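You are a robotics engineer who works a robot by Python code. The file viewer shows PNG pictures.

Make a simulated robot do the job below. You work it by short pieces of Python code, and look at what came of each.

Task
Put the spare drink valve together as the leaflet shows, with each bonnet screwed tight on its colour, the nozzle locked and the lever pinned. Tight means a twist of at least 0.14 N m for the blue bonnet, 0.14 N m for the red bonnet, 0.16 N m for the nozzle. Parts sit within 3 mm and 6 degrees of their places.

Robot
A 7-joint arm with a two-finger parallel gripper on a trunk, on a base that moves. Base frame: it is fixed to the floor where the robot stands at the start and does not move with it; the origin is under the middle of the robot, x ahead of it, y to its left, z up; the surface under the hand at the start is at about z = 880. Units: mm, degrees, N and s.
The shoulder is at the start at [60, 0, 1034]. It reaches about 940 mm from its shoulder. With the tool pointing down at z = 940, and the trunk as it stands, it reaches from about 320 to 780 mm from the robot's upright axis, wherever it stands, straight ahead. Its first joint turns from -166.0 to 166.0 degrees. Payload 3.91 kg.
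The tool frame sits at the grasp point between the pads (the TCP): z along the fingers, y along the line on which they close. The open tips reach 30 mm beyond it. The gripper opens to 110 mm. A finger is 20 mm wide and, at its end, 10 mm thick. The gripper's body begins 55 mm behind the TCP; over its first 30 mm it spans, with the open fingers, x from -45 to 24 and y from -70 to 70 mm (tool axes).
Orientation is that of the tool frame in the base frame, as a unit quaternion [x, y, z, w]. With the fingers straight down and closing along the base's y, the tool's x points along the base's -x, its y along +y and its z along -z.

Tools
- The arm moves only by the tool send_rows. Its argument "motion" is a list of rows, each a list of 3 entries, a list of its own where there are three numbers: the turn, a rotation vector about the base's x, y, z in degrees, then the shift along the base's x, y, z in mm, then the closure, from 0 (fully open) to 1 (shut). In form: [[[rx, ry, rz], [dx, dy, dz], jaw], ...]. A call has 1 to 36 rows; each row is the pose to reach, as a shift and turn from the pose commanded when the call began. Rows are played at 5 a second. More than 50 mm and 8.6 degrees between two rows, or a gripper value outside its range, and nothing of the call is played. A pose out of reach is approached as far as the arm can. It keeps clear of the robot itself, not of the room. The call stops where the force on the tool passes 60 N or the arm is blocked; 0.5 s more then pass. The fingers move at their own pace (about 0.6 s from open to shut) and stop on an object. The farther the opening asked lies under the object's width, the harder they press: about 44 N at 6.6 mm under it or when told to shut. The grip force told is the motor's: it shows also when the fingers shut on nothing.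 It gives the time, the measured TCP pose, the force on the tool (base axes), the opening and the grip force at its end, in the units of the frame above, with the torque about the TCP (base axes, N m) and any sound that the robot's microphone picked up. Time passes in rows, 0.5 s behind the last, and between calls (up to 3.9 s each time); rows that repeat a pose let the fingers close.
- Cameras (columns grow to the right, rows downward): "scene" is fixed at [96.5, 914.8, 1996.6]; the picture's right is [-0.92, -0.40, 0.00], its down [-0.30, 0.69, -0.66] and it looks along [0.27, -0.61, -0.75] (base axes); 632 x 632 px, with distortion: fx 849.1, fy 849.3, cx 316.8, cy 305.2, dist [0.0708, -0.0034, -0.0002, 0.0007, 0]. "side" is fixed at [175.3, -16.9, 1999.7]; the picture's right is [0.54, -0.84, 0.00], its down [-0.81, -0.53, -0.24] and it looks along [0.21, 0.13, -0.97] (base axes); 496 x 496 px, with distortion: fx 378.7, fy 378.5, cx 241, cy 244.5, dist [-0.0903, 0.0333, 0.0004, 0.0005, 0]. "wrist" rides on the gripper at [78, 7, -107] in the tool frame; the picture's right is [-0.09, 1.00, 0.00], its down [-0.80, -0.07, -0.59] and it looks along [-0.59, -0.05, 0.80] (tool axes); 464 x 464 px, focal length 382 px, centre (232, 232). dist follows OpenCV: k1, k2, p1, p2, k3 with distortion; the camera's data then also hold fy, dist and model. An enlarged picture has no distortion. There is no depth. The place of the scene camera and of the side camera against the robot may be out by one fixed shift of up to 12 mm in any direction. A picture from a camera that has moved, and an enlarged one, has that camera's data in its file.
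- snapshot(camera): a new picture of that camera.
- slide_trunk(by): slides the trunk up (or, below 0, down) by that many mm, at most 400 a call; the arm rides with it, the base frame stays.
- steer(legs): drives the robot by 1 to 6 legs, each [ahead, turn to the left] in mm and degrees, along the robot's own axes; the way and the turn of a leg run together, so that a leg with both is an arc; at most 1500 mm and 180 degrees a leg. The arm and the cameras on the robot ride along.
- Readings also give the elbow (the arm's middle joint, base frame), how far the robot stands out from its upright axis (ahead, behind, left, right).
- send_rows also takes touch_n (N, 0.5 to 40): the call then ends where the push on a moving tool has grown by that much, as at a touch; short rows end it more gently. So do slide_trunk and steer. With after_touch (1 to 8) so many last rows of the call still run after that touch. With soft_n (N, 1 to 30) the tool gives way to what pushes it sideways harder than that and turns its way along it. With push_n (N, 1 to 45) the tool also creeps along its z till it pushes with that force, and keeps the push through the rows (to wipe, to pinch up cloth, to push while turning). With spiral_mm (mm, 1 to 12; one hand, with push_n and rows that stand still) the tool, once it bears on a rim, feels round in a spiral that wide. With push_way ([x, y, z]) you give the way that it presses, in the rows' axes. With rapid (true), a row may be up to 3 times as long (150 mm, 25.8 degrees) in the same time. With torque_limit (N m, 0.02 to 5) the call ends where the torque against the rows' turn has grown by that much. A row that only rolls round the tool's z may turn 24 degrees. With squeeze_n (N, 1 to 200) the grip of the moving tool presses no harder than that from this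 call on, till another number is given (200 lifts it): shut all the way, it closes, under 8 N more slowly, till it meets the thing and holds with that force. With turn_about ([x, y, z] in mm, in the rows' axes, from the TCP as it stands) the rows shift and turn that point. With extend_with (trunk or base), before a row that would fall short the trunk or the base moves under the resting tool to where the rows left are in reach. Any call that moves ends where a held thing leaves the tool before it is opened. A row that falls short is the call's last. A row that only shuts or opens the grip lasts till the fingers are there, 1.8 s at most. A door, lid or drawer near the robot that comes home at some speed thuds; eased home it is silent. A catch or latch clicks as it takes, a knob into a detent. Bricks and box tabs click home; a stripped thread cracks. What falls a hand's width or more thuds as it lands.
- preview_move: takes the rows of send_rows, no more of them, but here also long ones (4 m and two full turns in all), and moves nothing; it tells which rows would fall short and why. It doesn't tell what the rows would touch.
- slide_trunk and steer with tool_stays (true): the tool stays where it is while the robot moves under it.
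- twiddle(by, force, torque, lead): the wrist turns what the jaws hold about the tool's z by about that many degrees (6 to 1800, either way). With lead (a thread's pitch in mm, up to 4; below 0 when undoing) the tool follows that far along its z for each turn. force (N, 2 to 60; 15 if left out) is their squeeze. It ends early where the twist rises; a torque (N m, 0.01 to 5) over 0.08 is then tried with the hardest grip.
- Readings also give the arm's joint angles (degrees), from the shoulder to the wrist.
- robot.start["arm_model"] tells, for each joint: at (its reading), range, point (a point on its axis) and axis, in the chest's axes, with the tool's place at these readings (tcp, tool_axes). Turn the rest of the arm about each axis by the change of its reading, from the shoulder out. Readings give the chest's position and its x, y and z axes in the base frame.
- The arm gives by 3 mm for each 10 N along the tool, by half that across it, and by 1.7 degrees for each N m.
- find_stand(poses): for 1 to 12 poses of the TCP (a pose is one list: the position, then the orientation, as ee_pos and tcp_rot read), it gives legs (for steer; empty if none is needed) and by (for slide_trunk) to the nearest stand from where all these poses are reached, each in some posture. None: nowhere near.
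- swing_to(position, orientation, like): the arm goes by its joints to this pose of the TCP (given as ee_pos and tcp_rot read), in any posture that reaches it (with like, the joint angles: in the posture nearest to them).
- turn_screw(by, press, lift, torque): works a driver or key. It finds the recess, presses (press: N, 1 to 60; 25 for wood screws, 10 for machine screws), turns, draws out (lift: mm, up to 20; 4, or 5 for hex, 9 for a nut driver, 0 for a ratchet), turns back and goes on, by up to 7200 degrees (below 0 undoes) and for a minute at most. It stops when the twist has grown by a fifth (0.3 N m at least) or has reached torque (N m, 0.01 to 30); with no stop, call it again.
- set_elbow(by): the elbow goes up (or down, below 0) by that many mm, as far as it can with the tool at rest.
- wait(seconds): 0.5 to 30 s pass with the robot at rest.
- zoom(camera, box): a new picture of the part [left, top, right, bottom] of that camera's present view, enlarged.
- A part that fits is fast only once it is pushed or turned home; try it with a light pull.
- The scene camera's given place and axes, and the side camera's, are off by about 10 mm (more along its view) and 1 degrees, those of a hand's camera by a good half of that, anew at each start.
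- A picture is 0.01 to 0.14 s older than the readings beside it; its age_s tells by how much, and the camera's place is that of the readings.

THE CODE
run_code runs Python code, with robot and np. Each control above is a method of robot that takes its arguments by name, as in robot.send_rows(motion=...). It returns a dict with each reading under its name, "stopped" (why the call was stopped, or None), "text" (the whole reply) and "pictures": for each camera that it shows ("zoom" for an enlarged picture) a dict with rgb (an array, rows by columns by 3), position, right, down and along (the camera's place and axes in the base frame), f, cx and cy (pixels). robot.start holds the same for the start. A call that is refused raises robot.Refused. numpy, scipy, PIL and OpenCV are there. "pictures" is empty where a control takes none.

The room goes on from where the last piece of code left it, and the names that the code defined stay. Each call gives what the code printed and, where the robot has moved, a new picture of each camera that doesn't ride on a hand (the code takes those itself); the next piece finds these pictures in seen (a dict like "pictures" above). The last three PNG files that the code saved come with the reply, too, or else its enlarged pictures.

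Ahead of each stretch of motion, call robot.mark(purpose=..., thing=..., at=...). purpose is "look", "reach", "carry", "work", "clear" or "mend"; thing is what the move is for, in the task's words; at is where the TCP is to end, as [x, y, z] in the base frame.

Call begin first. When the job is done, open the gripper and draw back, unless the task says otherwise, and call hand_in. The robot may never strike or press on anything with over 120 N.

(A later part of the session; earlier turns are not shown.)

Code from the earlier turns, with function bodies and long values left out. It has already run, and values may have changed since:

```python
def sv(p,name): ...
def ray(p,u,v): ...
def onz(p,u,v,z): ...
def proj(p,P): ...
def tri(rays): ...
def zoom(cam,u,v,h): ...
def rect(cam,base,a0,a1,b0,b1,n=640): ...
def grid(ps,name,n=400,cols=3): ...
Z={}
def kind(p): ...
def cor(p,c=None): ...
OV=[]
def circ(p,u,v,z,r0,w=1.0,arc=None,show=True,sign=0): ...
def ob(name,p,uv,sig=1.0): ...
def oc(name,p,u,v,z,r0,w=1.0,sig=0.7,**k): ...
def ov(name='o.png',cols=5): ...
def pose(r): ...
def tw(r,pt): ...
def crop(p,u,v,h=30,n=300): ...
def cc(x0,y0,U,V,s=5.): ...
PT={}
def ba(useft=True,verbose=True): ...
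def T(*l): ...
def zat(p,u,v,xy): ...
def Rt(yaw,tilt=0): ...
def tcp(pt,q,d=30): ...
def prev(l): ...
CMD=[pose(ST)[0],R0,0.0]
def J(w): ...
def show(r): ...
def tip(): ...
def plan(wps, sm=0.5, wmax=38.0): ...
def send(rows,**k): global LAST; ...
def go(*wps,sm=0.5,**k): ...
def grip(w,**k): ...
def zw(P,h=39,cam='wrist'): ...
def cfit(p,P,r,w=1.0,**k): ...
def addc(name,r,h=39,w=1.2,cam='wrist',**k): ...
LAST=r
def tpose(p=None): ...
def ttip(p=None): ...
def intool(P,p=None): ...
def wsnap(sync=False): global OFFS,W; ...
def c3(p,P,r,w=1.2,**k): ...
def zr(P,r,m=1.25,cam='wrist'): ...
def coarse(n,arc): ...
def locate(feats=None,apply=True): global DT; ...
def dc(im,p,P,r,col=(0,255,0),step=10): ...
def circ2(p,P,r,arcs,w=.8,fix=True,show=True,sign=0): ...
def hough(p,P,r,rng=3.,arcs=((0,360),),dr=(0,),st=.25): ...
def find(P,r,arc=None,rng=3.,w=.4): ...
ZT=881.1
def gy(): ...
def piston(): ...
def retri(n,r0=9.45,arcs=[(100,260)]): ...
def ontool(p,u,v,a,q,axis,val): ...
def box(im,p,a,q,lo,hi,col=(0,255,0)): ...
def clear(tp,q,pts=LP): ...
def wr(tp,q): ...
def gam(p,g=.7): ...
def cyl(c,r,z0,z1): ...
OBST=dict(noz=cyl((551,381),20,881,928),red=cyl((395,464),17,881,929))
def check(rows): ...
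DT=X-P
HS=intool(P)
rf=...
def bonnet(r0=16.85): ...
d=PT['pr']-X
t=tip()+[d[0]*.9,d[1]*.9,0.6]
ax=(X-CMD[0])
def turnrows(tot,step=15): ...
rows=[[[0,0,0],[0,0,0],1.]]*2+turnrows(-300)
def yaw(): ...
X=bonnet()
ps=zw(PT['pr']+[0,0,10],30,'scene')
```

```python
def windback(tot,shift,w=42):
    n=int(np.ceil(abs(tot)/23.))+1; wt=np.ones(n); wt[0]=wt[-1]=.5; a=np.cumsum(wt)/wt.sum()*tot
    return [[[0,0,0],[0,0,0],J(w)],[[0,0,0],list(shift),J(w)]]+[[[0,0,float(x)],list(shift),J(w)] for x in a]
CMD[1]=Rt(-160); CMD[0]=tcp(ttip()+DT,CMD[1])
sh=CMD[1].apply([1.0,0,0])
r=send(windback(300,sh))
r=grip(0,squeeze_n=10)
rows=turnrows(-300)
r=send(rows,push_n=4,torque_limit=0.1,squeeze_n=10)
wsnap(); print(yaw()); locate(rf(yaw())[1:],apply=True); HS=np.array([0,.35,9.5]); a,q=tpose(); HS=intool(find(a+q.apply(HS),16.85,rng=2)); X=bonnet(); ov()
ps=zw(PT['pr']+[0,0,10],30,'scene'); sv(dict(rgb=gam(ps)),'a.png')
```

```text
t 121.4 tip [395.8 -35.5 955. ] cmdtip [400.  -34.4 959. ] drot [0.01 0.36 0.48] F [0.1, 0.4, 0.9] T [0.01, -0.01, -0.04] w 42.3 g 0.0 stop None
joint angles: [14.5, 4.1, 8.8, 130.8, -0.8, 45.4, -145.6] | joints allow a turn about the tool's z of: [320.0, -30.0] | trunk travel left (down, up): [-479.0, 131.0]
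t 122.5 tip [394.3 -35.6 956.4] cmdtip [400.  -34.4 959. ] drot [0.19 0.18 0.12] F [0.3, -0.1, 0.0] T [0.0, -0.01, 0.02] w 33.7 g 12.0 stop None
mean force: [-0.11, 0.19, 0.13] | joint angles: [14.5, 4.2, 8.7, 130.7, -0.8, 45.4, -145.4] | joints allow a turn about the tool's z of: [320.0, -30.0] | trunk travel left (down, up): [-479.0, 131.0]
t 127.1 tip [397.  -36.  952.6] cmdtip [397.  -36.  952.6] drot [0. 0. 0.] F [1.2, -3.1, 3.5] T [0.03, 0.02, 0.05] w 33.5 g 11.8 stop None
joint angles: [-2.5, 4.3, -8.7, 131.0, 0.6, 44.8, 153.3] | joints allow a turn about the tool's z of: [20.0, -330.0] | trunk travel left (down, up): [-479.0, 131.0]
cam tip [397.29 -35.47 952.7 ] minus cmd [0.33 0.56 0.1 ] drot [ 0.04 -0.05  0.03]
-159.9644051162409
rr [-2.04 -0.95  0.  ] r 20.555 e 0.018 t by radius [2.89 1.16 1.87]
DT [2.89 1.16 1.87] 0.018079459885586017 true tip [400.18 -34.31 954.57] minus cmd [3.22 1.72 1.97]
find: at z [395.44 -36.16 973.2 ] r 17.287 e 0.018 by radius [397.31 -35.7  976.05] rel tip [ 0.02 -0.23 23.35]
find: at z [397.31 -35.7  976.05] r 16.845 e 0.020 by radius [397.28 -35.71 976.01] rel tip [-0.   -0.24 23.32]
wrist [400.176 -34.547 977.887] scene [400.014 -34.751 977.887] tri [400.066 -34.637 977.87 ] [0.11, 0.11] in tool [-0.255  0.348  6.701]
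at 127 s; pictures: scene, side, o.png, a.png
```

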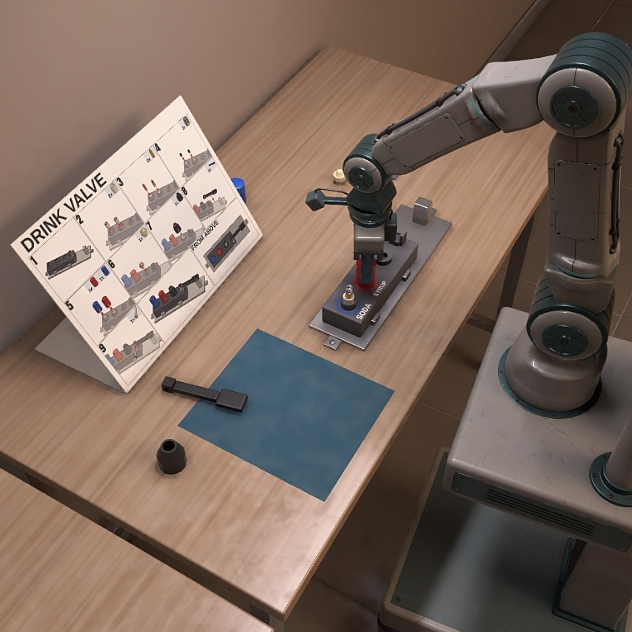

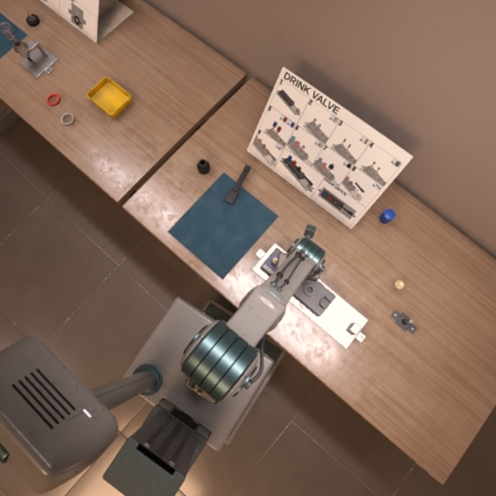

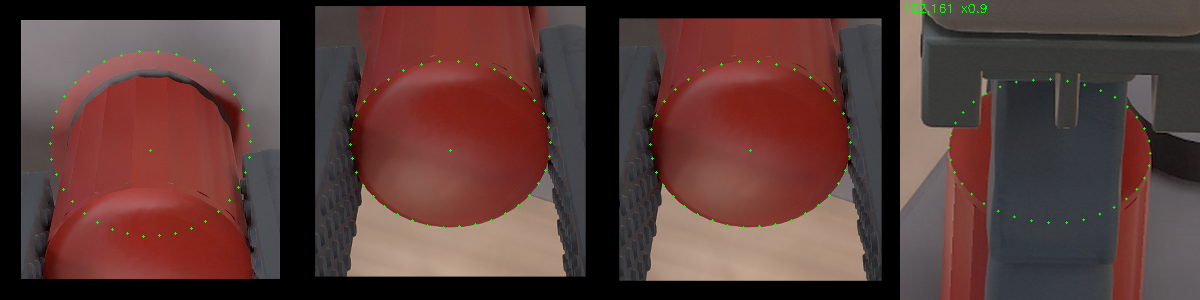

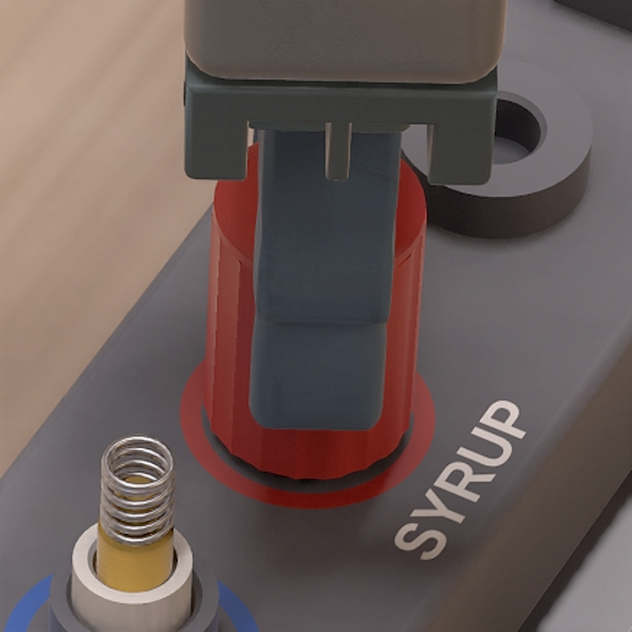

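```python
def twid(**k):
    global LAST
    r=robot.twiddle(**k); LAST=r; CMD[0],CMD[1]=pose(r); CMD[2]=J(r['gripper_width']); print(r['text']); return r
r=twid(by=600,force=15,torque=0.22,lead=2)
wsnap(); print(yaw()); locate(rf(yaw())[1:],apply=True); a,q=tpose(); HS=intool(find(a+q.apply(HS),16.85,rng=2)); X=bonnet(); ov()
ps=zw(PT['pr']+[0,0,10],30,'scene'); sv(dict(rgb=gam(ps)),'a.png')
```

```text
time: 157.2
ee_pos: [397.1, -36.1, 979.5]
tcp_rot: [0.423, 0.906, 0.001, 0.0]
ft_force: [-0.2, 0.1, 0.1]
mean force: [-0.13, 0.12, -0.12]
wrist_torque: [0.02, 0.02, -0.01]
gripper_width: 51.1
grasp_force: 0.1
joint angles: [1.8, 4.5, -4.4, 131.2, 0.5, 44.3, 43.6]
elbow: [126.3, -5.6, 1410.7]
trunk travel left (down, up): [-479.0, 131.0]
robot x, y, heading: [-0.4, -5.9, -0.1]
stands out: [455.0, 250.0, 258.0, 258.0]
chest position: [-1.5, 0.2, 1034.6]
chest axes: [[1.0, 0.0, 0.0], [0.0, 1.0, -0.0001], [0.0, 0.0001, 1.0]]
fingers rolled: 483.0
strokes: 5
stopped: the twist at the wrist rose to the torque asked for
cam tip [397.78 -35.09 949.33] minus cmd [ 0.65  0.96 -0.17] drot [-0.01  0.13 -0.04]
-50.05451364830167
rr [-2.5   0.68  0.  ] r 20.437 e 0.019 t by radius [1.79 0.4  2.74]
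DT [1.79 0.4  2.74] 0.018873033518439282 true tip [399.56 -34.69 952.06] minus cmd [2.44 1.36 2.56]
find: at z [398.06 -35.13 972.68] r 16.806 e 0.014 by radius [398.17 -35.29 972.39] rel tip [ 0.39 -0.2  23.06]
find: at z [398.16 -35.28 972.39] r 16.846 e 0.013 by radius [398.17 -35.3  972.36] rel tip [ 0.4  -0.21 23.04]
wrist [399.958 -34.893 975.099] scene [400.097 -34.943 975.099] tri [400.038 -34.934 975.071] [0.07, 0.07] in tool [-0.444  0.206  6.992]
at 157 s; pictures: scene, side, o.png, a.png
```

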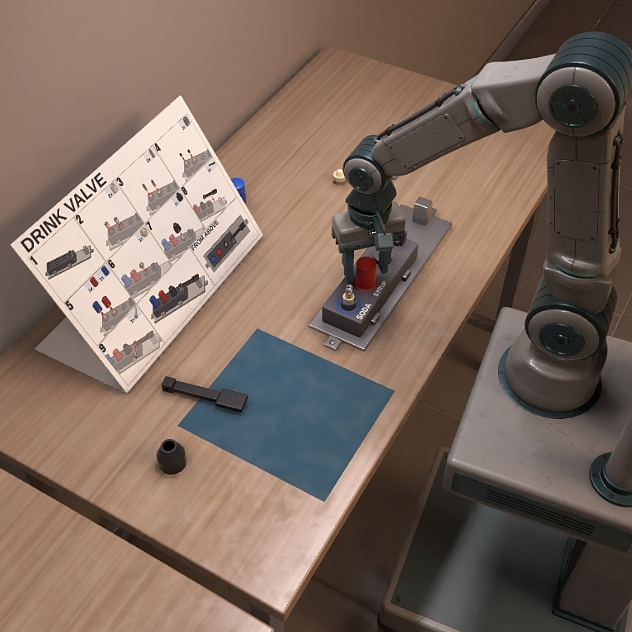

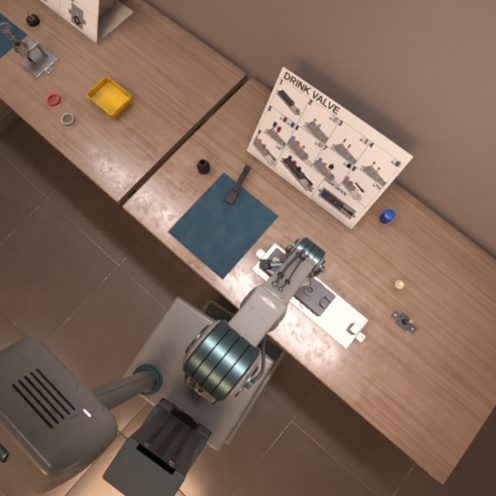

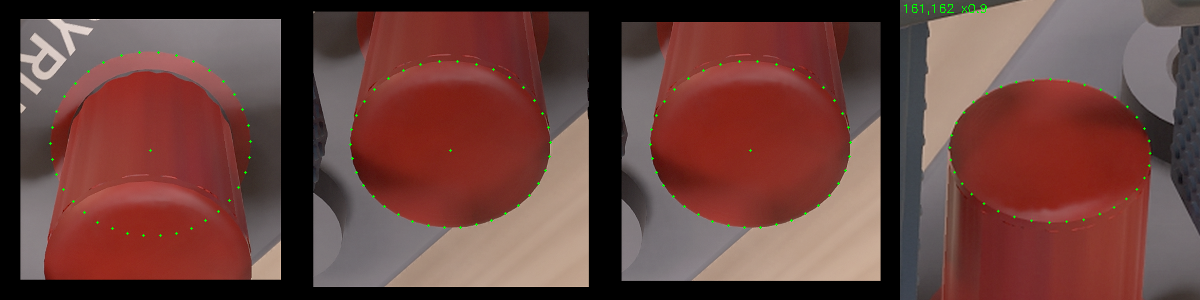

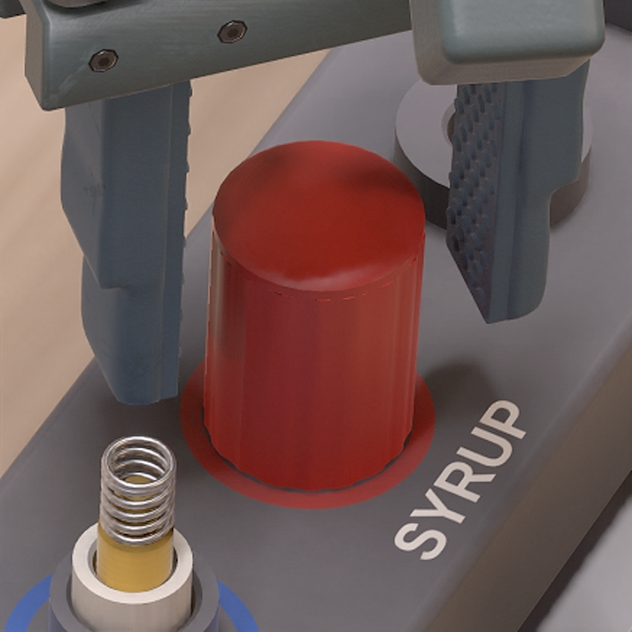

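```python
p=zw([721.4,-186.2,928],30,'side'); uv,c,rr,e=cfit(p,[721.9,-186.2,927.6],16.85,1.5); print(c,rr,e); OV.clear(); bB=c.copy()
print([(y,round(clear(bB-[0,0,16],Rt(y))),round(clear(bB+[0,0,10],Rt(y))),round(clear(bB+[0,0,40],Rt(y)))) for y in range(-60,181,15)])
```

```text
[ 722.731 -186.094  927.6  ] 16.821202904606164 0.026919201585183974
[(-60, 3, 3, 9), (-45, 3, 6, 1), (-30, 5, 0, 0), (-15, 1, 1, 3), (0, 4, 2, 1), (15, 2, 0, 0), (30, 1, 1, 8), (45, 3, 6, 6), (60, 7, 7, 11), (75, 11, 12, 15), (90, 15, 14, 12), (105, 7, 7, 7), (120, 3, 3, 6), (135, 3, 6, 1), (150, 5, 0, 0), (165, 1, 1, 3), (180, 4, 2, 1)]
at 157 s; pictures: 352_zoom.png
```

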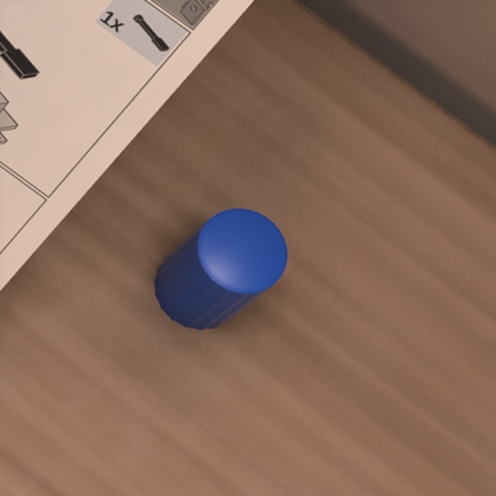

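```python
CMD[1]=Rt(-50); t=tip(); q=Rt(86)
wp=(([t[0],t[1],1008],None,None,110),([640,-235,1010],Rt(70),58,200),([bB[0],-215,965],q,58,150),([bB[0],-191,935],None,58,70))
rows=plan(wp,wmax=42); m=check(rows); tx=robot.preview_move(motion=rows)['text']; print(tx)
if m>12 and tx.startswith('every'):
    robot.mark(purpose='reach',thing='blue bonnet',at=[722,-186,942])
    r=send(rows)
    wsnap(); sv(W,'w.png'); P=find(bB,16.85,rng=6); ov()
    sv(zw([725,-150,1050],45,'side'),'a.png')
```

```text
rows 26 {'leaf': (20, 25), 'noz': (378, 0), 'stackr': (0, 0)} wrist 376 711
every row is in reach
at 157 s; pictures: scene, side
```

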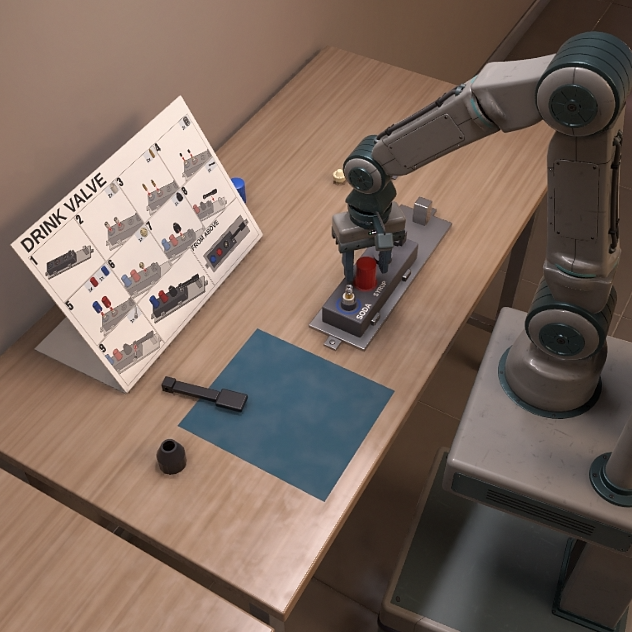

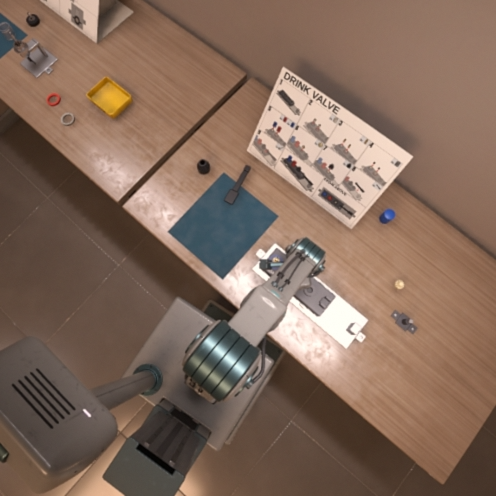

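```python
del OBST['stackr']
robot.mark(purpose='reach',thing='blue bonnet',at=[722,-186,942])
r=send(rows)
wsnap(); sv(W,'w.png'); P=find(bB,16.85,rng=6); ov()
sv(zw([725,-150,1050],45,'side'),'a.png')
```

```text
t 162.7 tip [ 720.2 -192.2  932.4] cmdtip [ 722.7 -191.   935. ] drot [ 0.16 -0.01 -0.13] F [-0.3, -0.6, -0.5] T [0.02, 0.02, 0.0] w 57.7 g 0.1 stop None
joint angles: [20.2, 57.0, 9.9, 46.6, -8.3, 76.9, -98.7] | joints allow a turn about the tool's z of: [290.0, -80.0] | trunk travel left (down, up): [-479.0, 131.0]
cam tip [ 721.29 -193.27  932.66] minus cmd [-1.44 -2.27 -2.34] drot [ 0.1  -0.13 -0.11]
find: at z [ 721.7  -190.81  927.6 ] r 16.624 e 0.022 by radius [ 721.9  -189.78  925.72] rel tip [ 0.61  3.49 -6.94]
at 163 s; pictures: scene, side, w.png, o.png, a.png
```

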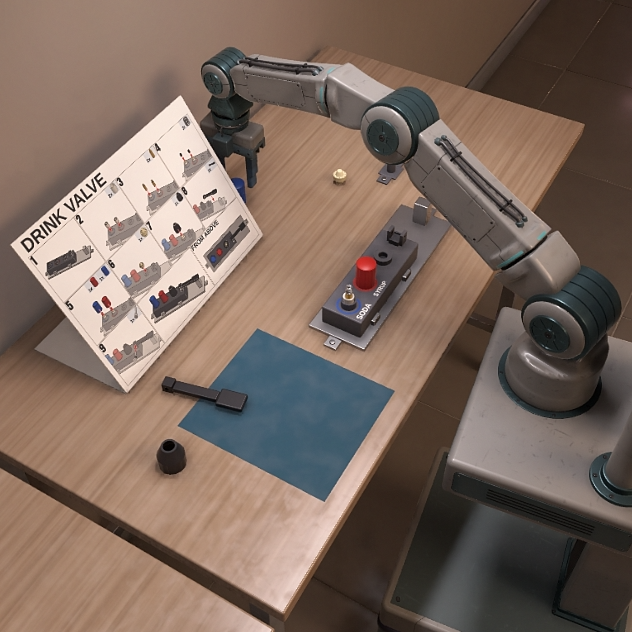

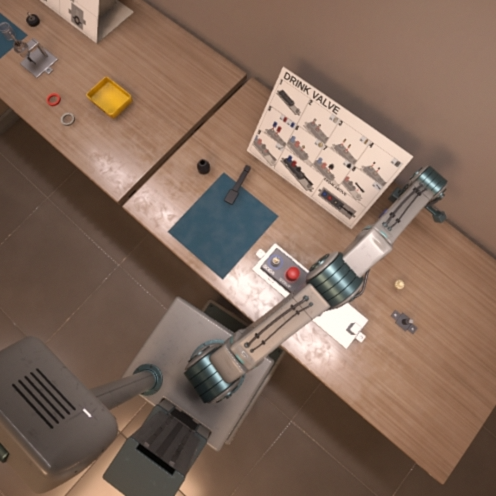

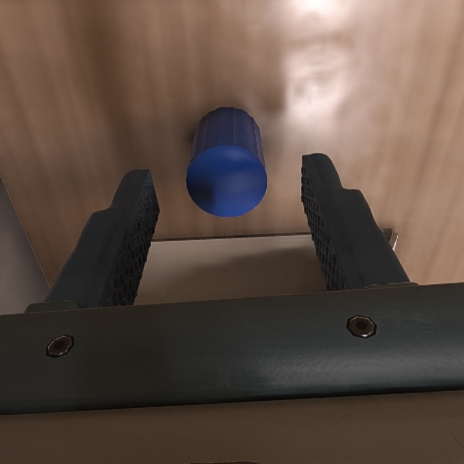

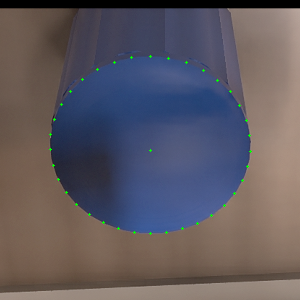

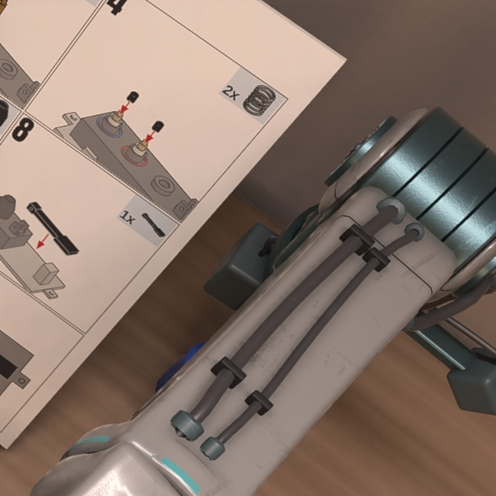

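```python
t=tip()+(P-ttip())+[0,-.5,-15.5]-gy()
r=go((t+[0,0,15],None,None,35),(t,None,None,50),sm=.3)
r=grip(0,squeeze_n=35)
wsnap(); P=find(ttip()+gy()+[0,0,15.5],16.85,rng=2); HS=intool(P); print(HS)
if 30<r['gripper_width']<36:
    q=Rt(140,0); b=PT['pb']-q.apply([HS[0],HS[1],0]); t=tip()
    wp=(([t[0],t[1]-3,930],None,None,80),([t[0]-15,t[1]-22,975],None,None,150),([580,-170,1030],Rt(95,0),None,200),([b[0],b[1],1035],q,None,200),([b[0],b[1],987],None,None,55))
    rows=plan(wp); m=check(rows); tx=robot.preview_move(motion=rows)['text']; print(tx)
    if m>12 and tx.startswith('every'):
        robot.mark(purpose='carry',thing='blue bonnet',at=[b[0],b[1],996])
        r=send(rows)
        wsnap(); locate(rf(140)[:1]); X=bonnet(); print(PT['pb']-X); ov()
```

```text
t 164.2 tip [ 721.4 -187.9  910.1] cmdtip [ 723.7 -188.   912.6] drot [ 0.16 -0.01 -0.13] F [-0.6, 0.6, 0.3] T [0.02, 0.0, -0.01] w 57.7 g 0.0 stop None
joint angles: [20.0, 57.6, 9.9, 48.8, -8.4, 74.0, -98.3] | joints allow a turn about the tool's z of: [290.0, -80.0] | trunk travel left (down, up): [-479.0, 131.0]
t 165.3 tip [ 721.8 -187.9  910.3] cmdtip [ 723.7 -188.   912.6] drot [ 0.16 -0.17  0.44] F [-0.1, -0.6, -0.6] T [-0.01, -0.03, -0.01] w 32.4 g 34.7 stop None
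mean force: [0.2, -0.18, -0.01] | joint angles: [20.0, 57.8, 9.9, 48.6, -8.5, 74.2, -98.7] | joints allow a turn about the tool's z of: [290.0, -80.0] | trunk travel left (down, up): [-479.0, 131.0]
cam tip [ 721.53 -188.81  910.68] minus cmd [-2.17 -0.78 -1.88] drot [ 0.2  -0.02  0.4 ]
find: at z [ 721.08 -190.    926.18] r 16.706 e 0.032 by radius [ 721.2  -189.37  925.17] rel tip [-0.33 -0.57 14.49]
[ 0.535  0.294 15.512]
rows 20 {'leaf': (18, 0), 'noz': (330, 19)} wrist 396 703
every row is in reach
t 169.7 tip [405.3  24.5 985.7] cmdtip [407.6  24.8 987. ] drot [-0.15 -0.07  0.01] F [0.0, 1.0, 0.5] T [-0.01, 0.0, 0.03] w 32.4 g 34.0 stop None
joint angles: [22.5, 2.2, 27.1, 127.2, -1.3, 50.8, -134.6] | joints allow a turn about the tool's z of: [300.0, -30.0] | trunk travel left (down, up): [-479.0, 131.0]
cam tip [405.4   24.51 986.44] minus cmd [-2.21 -0.3  -0.56] drot [-0.03 -0.03  0.01]
rb [-3.52 -0.55  0.  ] r 20.750 e 0.018 t by radius [3.64 0.43 0.46]
DT [3.64 0.43 0.46] 0.017854075715900045 true tip [409.05  24.93 986.9 ] minus cmd [ 1.43  0.13 -0.1 ]
find: at z [ 405.61   23.94 1000.93] r 16.804 e 0.028 by radius [ 405.48   24.09 1000.61] rel tip [ 0.07 -0.42 14.16]
wrist [ 409.119   24.515 1001.062] scene [ 408.572   24.128 1001.062] tri [ 408.828   24.363 1001.098] [0.33, 0.33] in tool [ 0.211  0.578 15.8  ]
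[ -0.995  -0.126 -58.951]
at 170 s; pictures: scene, side, o.png
```

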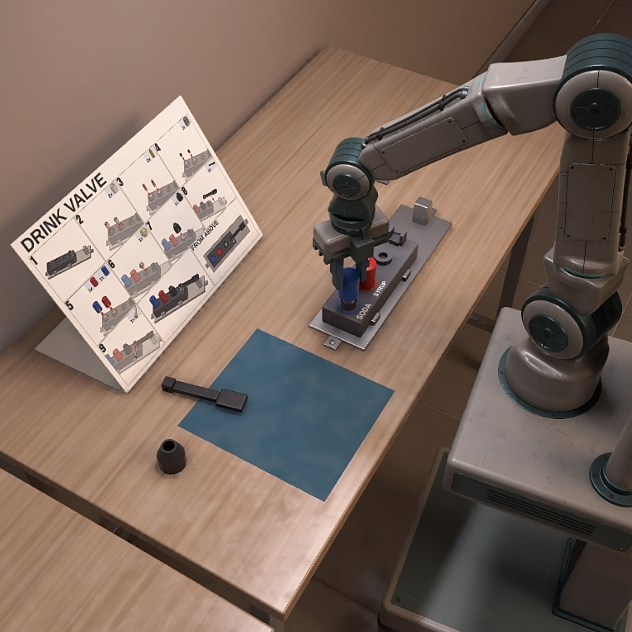

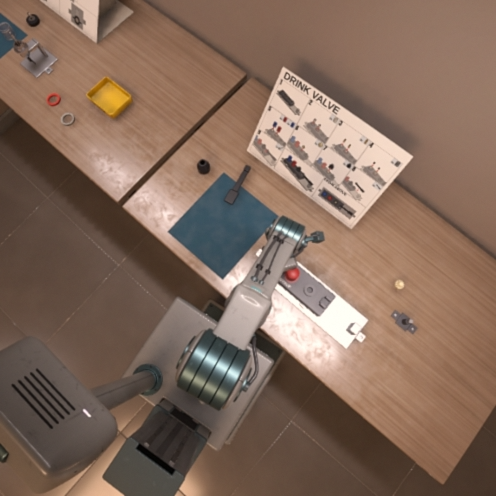

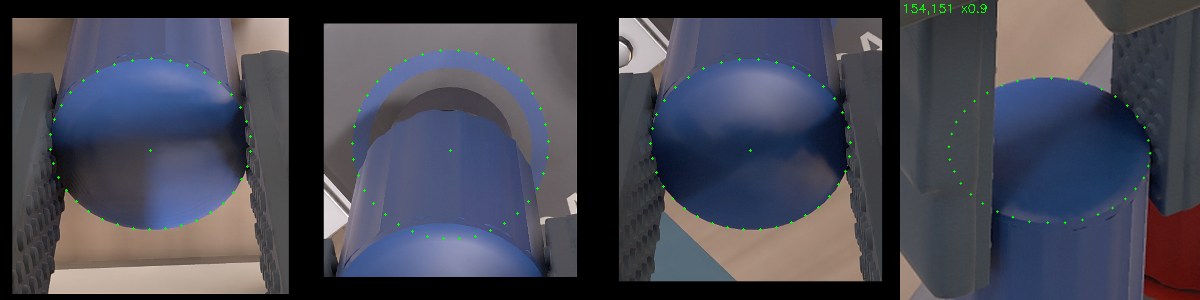

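```python
t=tip()+[-0.9,-0.1,-5]
r=go((t,None,None,20),(t-[0,0,15.1],None,None,14),sm=.25,touch_n=9)
wsnap(); locate(rf(140)[:1]); X=bonnet(); OV.clear(); print(PT['pb']-X)
```

```text
t 171.7 tip [404.4  24.  965.7] cmdtip [408.1  24.8 966.8] drot [-0.   -0.    0.01] F [-0.5, 0.5, -0.7] T [0.0, -0.06, -0.02] w 32.4 g 33.8 stop None
joint angles: [22.1, 4.1, 27.1, 129.1, -2.6, 47.2, -133.4] | joints allow a turn about the tool's z of: [300.0, -40.0] | trunk travel left (down, up): [-479.0, 131.0]
cam tip [405.43  25.72 965.46] minus cmd [-2.71  0.89 -1.34] drot [-0.04 -0.11 -0.02]
rb [-1.94  0.43  0.  ] r 20.607 e 0.018 t by radius [ 2.41 -0.93  1.59]
DT [ 2.41 -0.93  1.59] 0.018149299261098803 true tip [407.84  24.8  967.05] minus cmd [-0.3  -0.04  0.25]
find: at z [405.82  25.   979.94] r 16.790 e 0.024 by radius [405.64  25.19 979.52] rel tip [ 0.21 -0.54 14.06]
wrist [408.051  24.26  981.111] scene [407.629  24.108 981.111] tri [407.826  24.194 981.057] [0.22, 0.22] in tool [ 0.403  0.463 15.993]
[  0.008   0.044 -38.91 ]
at 172 s; pictures: scene, side, 373_zoom.png, 374_zoom.png, 375_zoom.png
```

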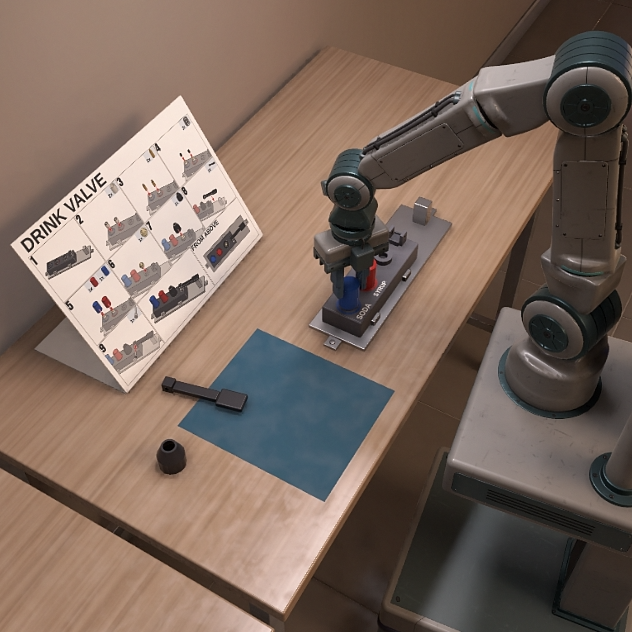

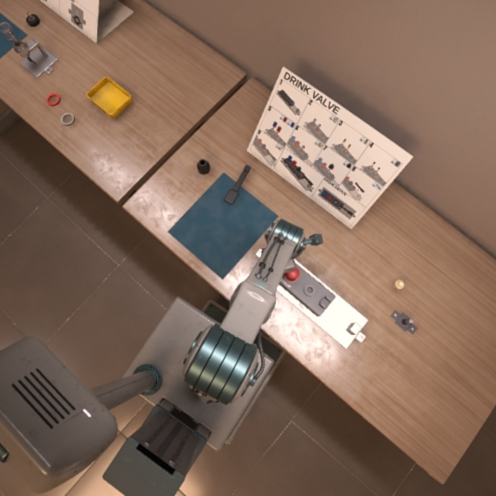

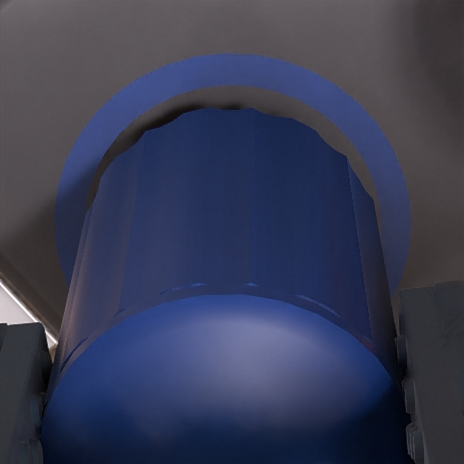

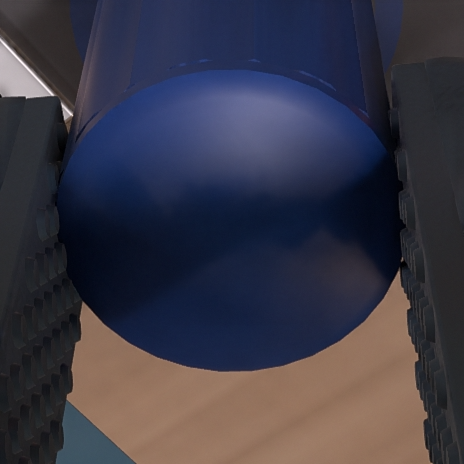

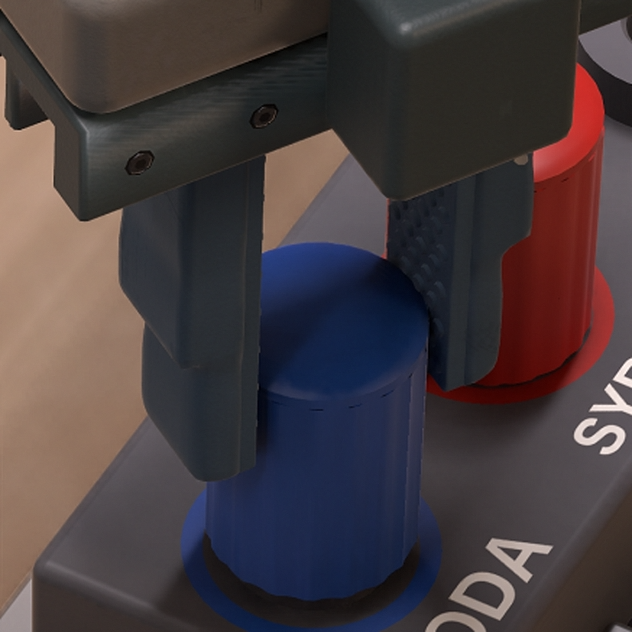

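```python
robot.mark(purpose='work',thing='blue bonnet',at=[408,24,990])
def state():
    global HS
    wsnap(); print('yaw',yaw()); locate(rf(yaw())[:1],apply=True); a,q=tpose(); HS=intool(find(a+q.apply(HS),16.85,rng=2)); X=bonnet(); OV.clear(); return X
r=send([[[0,0,0],[0,0,0],1.]]+turnrows(-290),push_n=6,torque_limit=0.12,squeeze_n=15)
X=state(); z0=981.06
for k,up in ((0,1.8),(1,1.4)):
    if r['stopped'] or not 1.1<z0-X[2]<2.2: break
    z0=X[2]; CMD[1]=Rt(-150); CMD[0]=tcp(ttip()+DT,CMD[1])
    r=send(windback(305,[0,0,up])); r=grip(0,squeeze_n=10)
    r=send(turnrows(-305),push_n=4,torque_limit=0.1,squeeze_n=10)
    X=state()
ps=zw(PT['pb']+[0,0,20],35,'scene'); sv(dict(rgb=gam(ps)),'a.png')
```

```text
t 176.6 tip [404.   23.3 963.3] cmdtip [404.   23.3 963.3] drot [0. 0. 0.] F [0.4, -0.9, 3.8] T [-0.17, -0.04, 0.0] w 32.6 g 14.4 stop None
joint angles: [3.3, 4.0, 7.4, 129.3, -0.8, 46.7, 154.4] | joints allow a turn about the tool's z of: [20.0, -330.0] | trunk travel left (down, up): [-479.0, 131.0]
cam tip [404.56  23.13 963.34] minus cmd [ 0.59 -0.13  0.04] drot [ 0.15 -0.04 -0.06]
yaw -149.62032679012935
rb [-2.34 -1.01  0.  ] r 20.634 e 0.017 t by radius [2.88 1.25 1.35]
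DT [2.88 1.25 1.35] 0.017362711802527644 true tip [407.44  24.38 964.7 ] minus cmd [3.46 1.12 1.4 ]
find: at z [404.8   22.95 977.83] r 16.890 e 0.019 by radius [404.96  23.02 978.12] rel tip [ 0.4  -0.11 14.77]
find: at z [404.96  23.02 978.12] r 16.853 e 0.019 by radius [404.97  23.03 978.14] rel tip [ 0.41 -0.1  14.79]
wrist [407.847  24.278 979.491] scene [407.788  24.04  979.491] tri [407.805  24.21  979.554] [0.1, 0.1] in tool [ 0.282  0.338 15.143]
t 181.0 tip [403.5  24.  963.4] cmdtip [407.4  24.4 966.5] drot [ 0.09 -0.14  0.18] F [0.0, 0.3, 0.0] T [0.01, -0.03, -0.01] w 42.5 g 0.1 stop None
joint angles: [16.3, 4.1, 20.9, 129.5, -1.8, 46.5, -149.4] | joints allow a turn about the tool's z of: [320.0, -20.0] | trunk travel left (down, up): [-479.0, 131.0]
t 182.2 tip [403.8  24.4 963.3] cmdtip [407.4  24.4 966.5] drot [ 0.09 -0.14  0.18] F [-0.5, -0.3, 1.1] T [-0.04, -0.01, 0.03] w 32.9 g 10.0 stop None
mean force: [0.36, 0.07, 0.18] | joint angles: [16.2, 4.1, 20.9, 129.5, -1.9, 46.5, -149.3] | joints allow a turn about the tool's z of: [320.0, -20.0] | trunk travel left (down, up): [-479.0, 131.0]
t 187.3 tip [403.9  24.3 958.7] cmdtip [403.9  24.3 958.7] drot [0. 0. 0.] F [3.7, -1.8, 1.5] T [-0.01, 0.04, 0.04] w 32.8 g 8.2 stop None
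joint angles: [-2.5, 4.3, 1.5, 129.5, -0.3, 46.0, 153.9] | joints allow a turn about the tool's z of: [20.0, -330.0] | trunk travel left (down, up): [-479.0, 131.0]
cam tip [405.96  22.99 960.8 ] minus cmd [ 2.03 -1.29  2.1 ] drot [-0.09  0.02  0.01]
yaw -149.7307651896985
rb [-1.86 -1.94  0.  ] r 20.748 e 0.019 t by radius [2.03 2.01 0.41]
DT [2.03 2.01 0.41] 0.018603826662905273 true tip [407.99  25.   961.21] minus cmd [4.06 0.73 2.51]
find: at z [404.55  22.02 975.57] r 17.132 e 0.027 by radius [405.68  22.53 977.53] rel tip [-0.27 -0.45 16.73]
find: at z [405.69  22.54 977.53] r 16.848 e 0.024 by radius [405.68  22.54 977.51] rel tip [-0.28 -0.45 16.72]
wrist [407.71   24.553 977.929] scene [407.764  24.048 977.929] tri [407.737  24.481 978.201] [0.17, 0.17] in tool [-0.442  0.39  13.013]
t 191.8 tip [403.   22.6 960.1] cmdtip [408.   25.  962.6] drot [-0.2   0.16  0.29] F [-0.7, 0.5, 0.1] T [0.01, -0.02, 0.01] w 41.8 g 0.1 stop None
joint angles: [12.0, 4.5, 16.7, 129.6, -2.0, 46.2, -149.4] | joints allow a turn about the tool's z of: [320.0, -20.0] | trunk travel left (down, up): [-479.0, 131.0]
t 192.8 tip [403.1  23.  960.2] cmdtip [408.   25.  962.6] drot [-0.11  0.02  0.04] F [1.9, 0.8, -0.4] T [0.06, -0.08, -0.03] w 33.0 g 11.4 stop None
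mean force: [0.94, 0.41, -0.1] | joint angles: [12.0, 4.4, 16.7, 129.6, -2.0, 46.1, -149.1] | joints allow a turn about the tool's z of: [320.0, -20.0] | trunk travel left (down, up): [-479.0, 131.0]
t 197.6 tip [404.1  22.9 956.6] cmdtip [404.1  22.9 956.6] drot [0. 0. 0.] F [3.9, -1.3, 3.1] T [0.07, 0.02, 0.0] w 32.5 g 10.2 stop None
joint angles: [-6.6, 4.5, -2.7, 130.0, 0.1, 45.3, 153.6] | joints allow a turn about the tool's z of: [20.0, -330.0] | trunk travel left (down, up): [-479.0, 131.0]
cam tip [404.94  23.32 957.1 ] minus cmd [0.85 0.42 0.5 ] drot [ 0.13 -0.19 -0.04]
yaw -149.73093858672206
rb [-2.12 -1.03  0.  ] r 20.658 e 0.019 t by radius [2.58 1.24 1.12]
DT [2.58 1.24 1.12] 0.018594227307165742 true tip [407.52  24.56 958.21] minus cmd [3.43 1.66 1.61]
find: at z [404.47  22.87 973.82] r 17.045 e 0.022 by radius [405.24  23.21 975.16] rel tip [ 0.3  -0.11 18.07]
find: at z [405.23  23.22 975.16] r 16.855 e 0.021 by radius [405.25  23.23 975.2 ] rel tip [ 0.31 -0.1  18.1 ]
wrist [407.83   24.469 976.316] scene [407.723  24.107 976.316] tri [407.753  24.356 976.395] [0.16, 0.16] in tool [ 0.184  0.372 11.82 ]
at 198 s; pictures: scene, side, a.png
```

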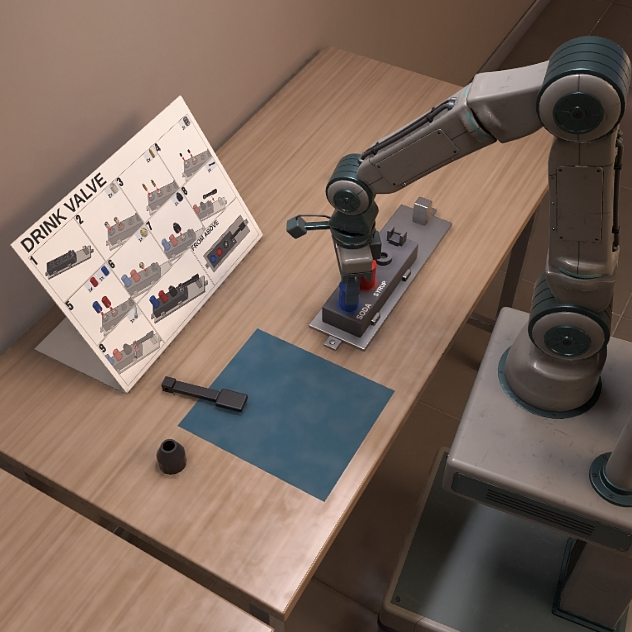

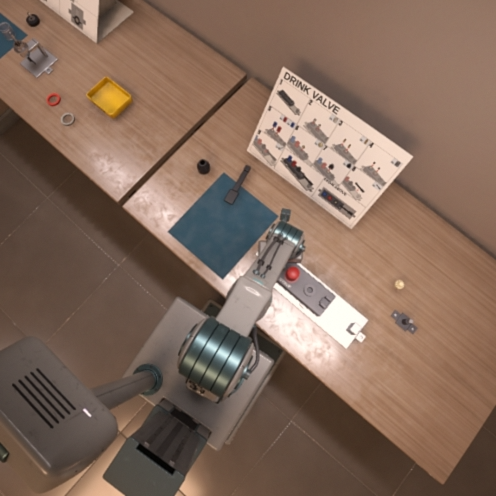

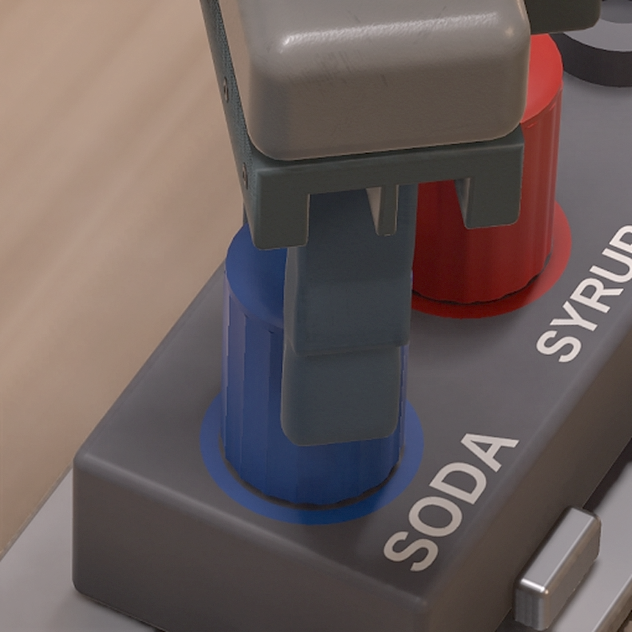

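```python
CMD[1]=Rt(-150); CMD[0]=tcp(ttip()+DT,CMD[1])
r=send(windback(200,[0.4,-0.1,3.5]))
r=twid(by=400,force=15,torque=0.22,lead=2)
HS=np.array([0,.35,14.5]); X=state()
ps=zw(PT['pb']+[0,0,20],35,'scene'); sv(dict(rgb=gam(ps)),'a.png')
D=np.array([560.0,-318.7,ZT]); ps=zw(D+[0,0,14],18,'scene'); im=gam(ps); i2=im.copy()
for rr,z in ((7.45,0),(12.96,9.6),(12.96,19.2),(4.4,27.3)): dc(i2,ps,D+[0,0,z],rr)
grid([im,i2],'b.png',632,2)
```

```text
t 200.8 tip [404.2  23.2 959.2] cmdtip [407.9  24.5 961.7] drot [ 0.15 -0.06  0.31] F [-0.1, 0.8, -0.2] T [-0.02, 0.01, -0.03] w 41.8 g 0.1 stop None
joint angles: [3.8, 4.4, 7.9, 129.6, -0.6, 46.0, -45.6] | joints allow a turn about the tool's z of: [220.0, -130.0] | trunk travel left (down, up): [-479.0, 131.0]
time: 217.2
ee_pos: [405.2, 24.1, 988.7]
tcp_rot: [-0.125, 0.992, 0.0, 0.004]
ft_force: [-0.5, -0.5, 0.1]
mean force: [-0.03, 0.31, -0.35]
wrist_torque: [-0.03, 0.01, 0.06]
gripper_width: 51.6
grasp_force: 0.1
joint angles: [1.0, 4.6, 5.1, 129.6, -0.6, 45.4, -9.9]
elbow: [130.1, 5.1, 1411.4]
trunk travel left (down, up): [-479.0, 131.0]
robot x, y, heading: [-0.4, -5.9, -0.1]
stands out: [454.0, 250.0, 258.0, 258.0]
chest position: [-1.5, 0.2, 1034.7]
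chest axes: [[1.0, 0.0, 0.0], [0.0, 1.0, -0.0001], [0.0, 0.0001, 1.0]]
fingers rolled: 215.0
strokes: 4
stopped: the twist at the wrist rose to the torque asked for
cam tip [408.43  24.14 957.29] minus cmd [ 2.99  0.01 -1.41] drot [-0.05  0.1   0.11]
yaw 14.36398456552174
rb [-1.06 -0.15  0.  ] r 20.516 e 0.019 t by radius [0.06 0.01 2.23]
DT [0.06 0.01 2.23] 0.018784586353584487 true tip [408.48  24.14 959.52] minus cmd [3.05 0.01 0.82]
find: at z [407.84  24.08 972.79] r 16.886 e 0.013 by radius [407.68  24.05 973.03] rel tip [-0.75 -0.08 15.75]
find: at z [407.69  24.06 973.03] r 16.848 e 0.015 by radius [407.7   24.06 973.02] rel tip [-0.73 -0.08 15.73]
wrist [407.753  24.066 975.252] scene [407.761  24.121 975.252] tri [407.782  24.072 975.199] [0.0, 0.0] in tool [ 0.603  0.082 14.318]
at 217 s; pictures: scene, side, a.png, b.png
```

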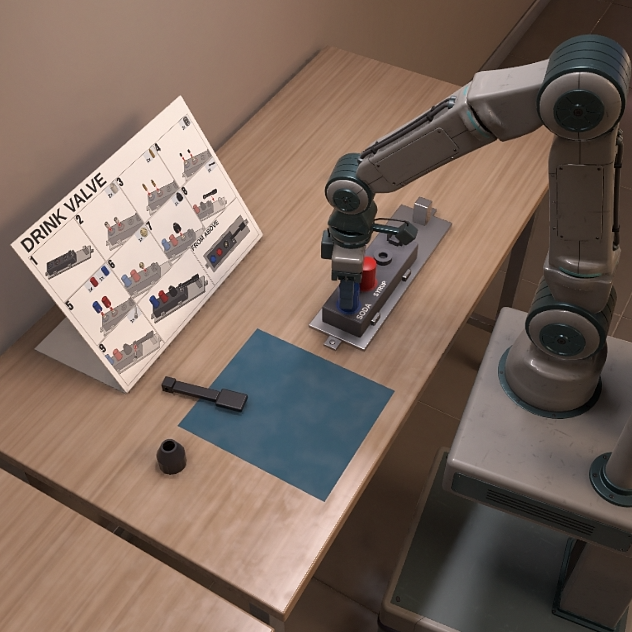

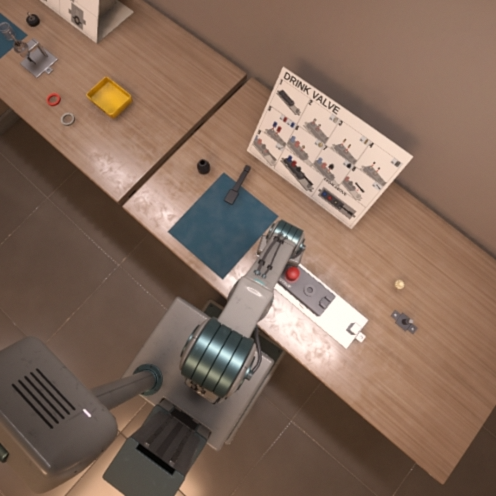

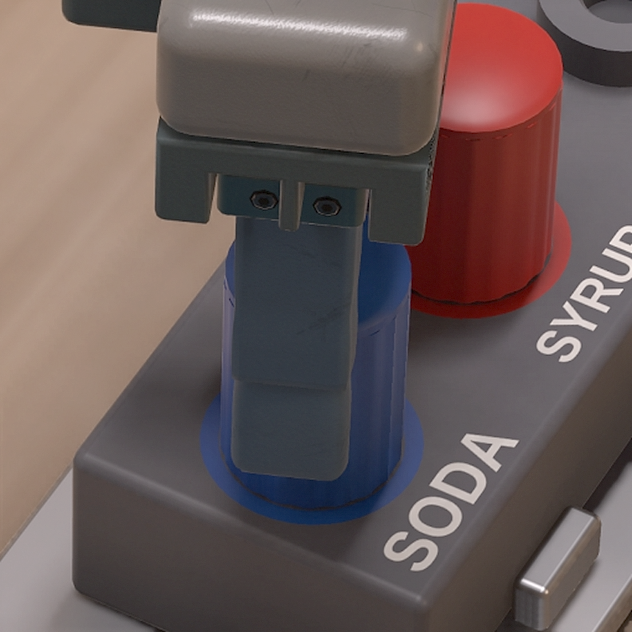

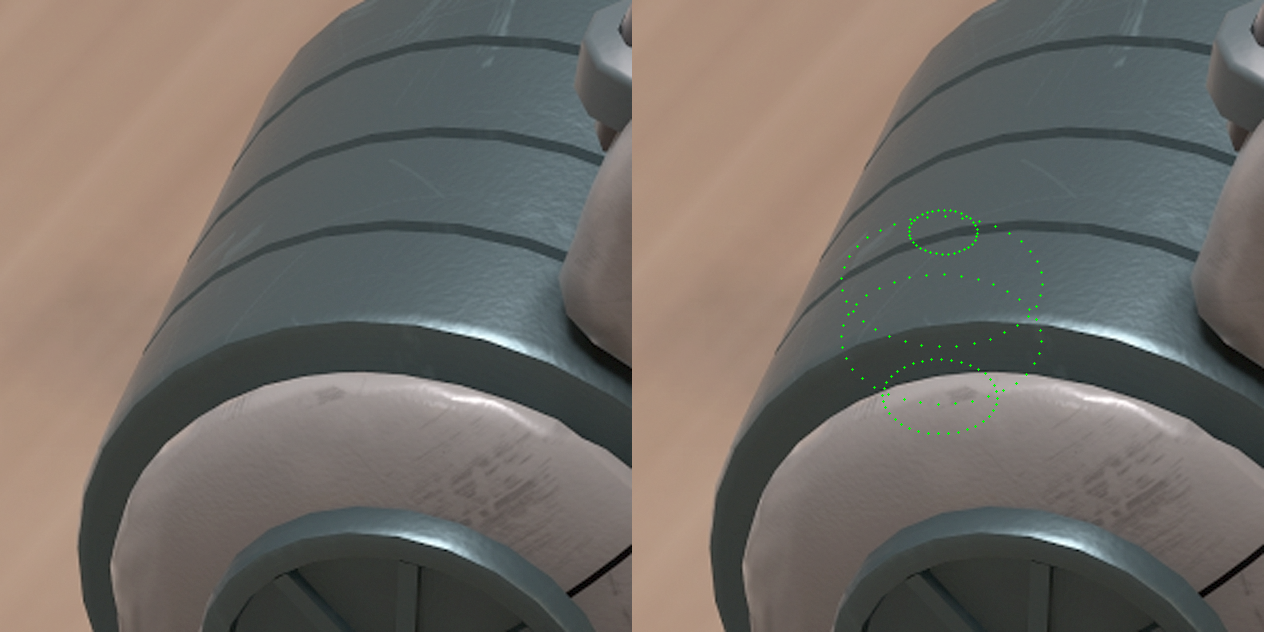

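```python
im=gam(Z['a'])
for rr,z in ((7.45,0),(12.96,9.6),(12.96,18),(4.4,27.3)): dc(im,Z['a'],D+[0,0,z],rr,step=20)
i1=crop(dict(rgb=im),256,240,55,632)
t=tip(); CMD[1]=Rt(yaw())
robot.mark(purpose='reach',thing='diffuser',at=[560,-319,921])
r=go(([t[0],t[1],1015],None,None,120),([480,-170,1005],Rt(-15),48,220),([D[0],D[1],965],Rt(-30),48,200),([D[0],D[1],914],None,48,80))
wsnap(); sv(W,'w.png'); P=find(D+[0,0,18],12.96,rng=5,arc=(40,260)); 
ps=zw(D+[0,0,14],18,'scene'); i2=gam(ps)
for rr,z in ((7.45,0),(12.96,9.6),(12.96,18),(4.4,27.3)): dc(i2,ps,D+[0,0,z],rr)
grid([i1,i2],'b.png',632,2); ov()
```

```text
t 221.2 tip [ 557.4 -318.9  912.2] cmdtip [ 560.  -318.7  914. ] drot [-0.25 -0.05  0.45] F [0.5, -0.4, -1.5] T [0.0, -0.01, -0.02] w 48.5 g 0.0 stop None
joint angles: [25.3, 40.5, -11.5, 82.0, 8.6, 58.0, -9.0] | joints allow a turn about the tool's z of: [210.0, -200.0] | trunk travel left (down, up): [-479.0, 131.0]
cam tip [ 558.83 -319.89  912.33] minus cmd [-1.17 -1.19 -1.67] drot [-0.35 -0.13  0.47]
find: at z [ 558.67 -322.39  899.1 ] r 12.869 e 0.014 by radius [ 559.09 -322.73  898.07] rel tip [  0.26  -2.84 -14.25]
at 221 s; pictures: scene, side, w.png, b.png, o.png
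```

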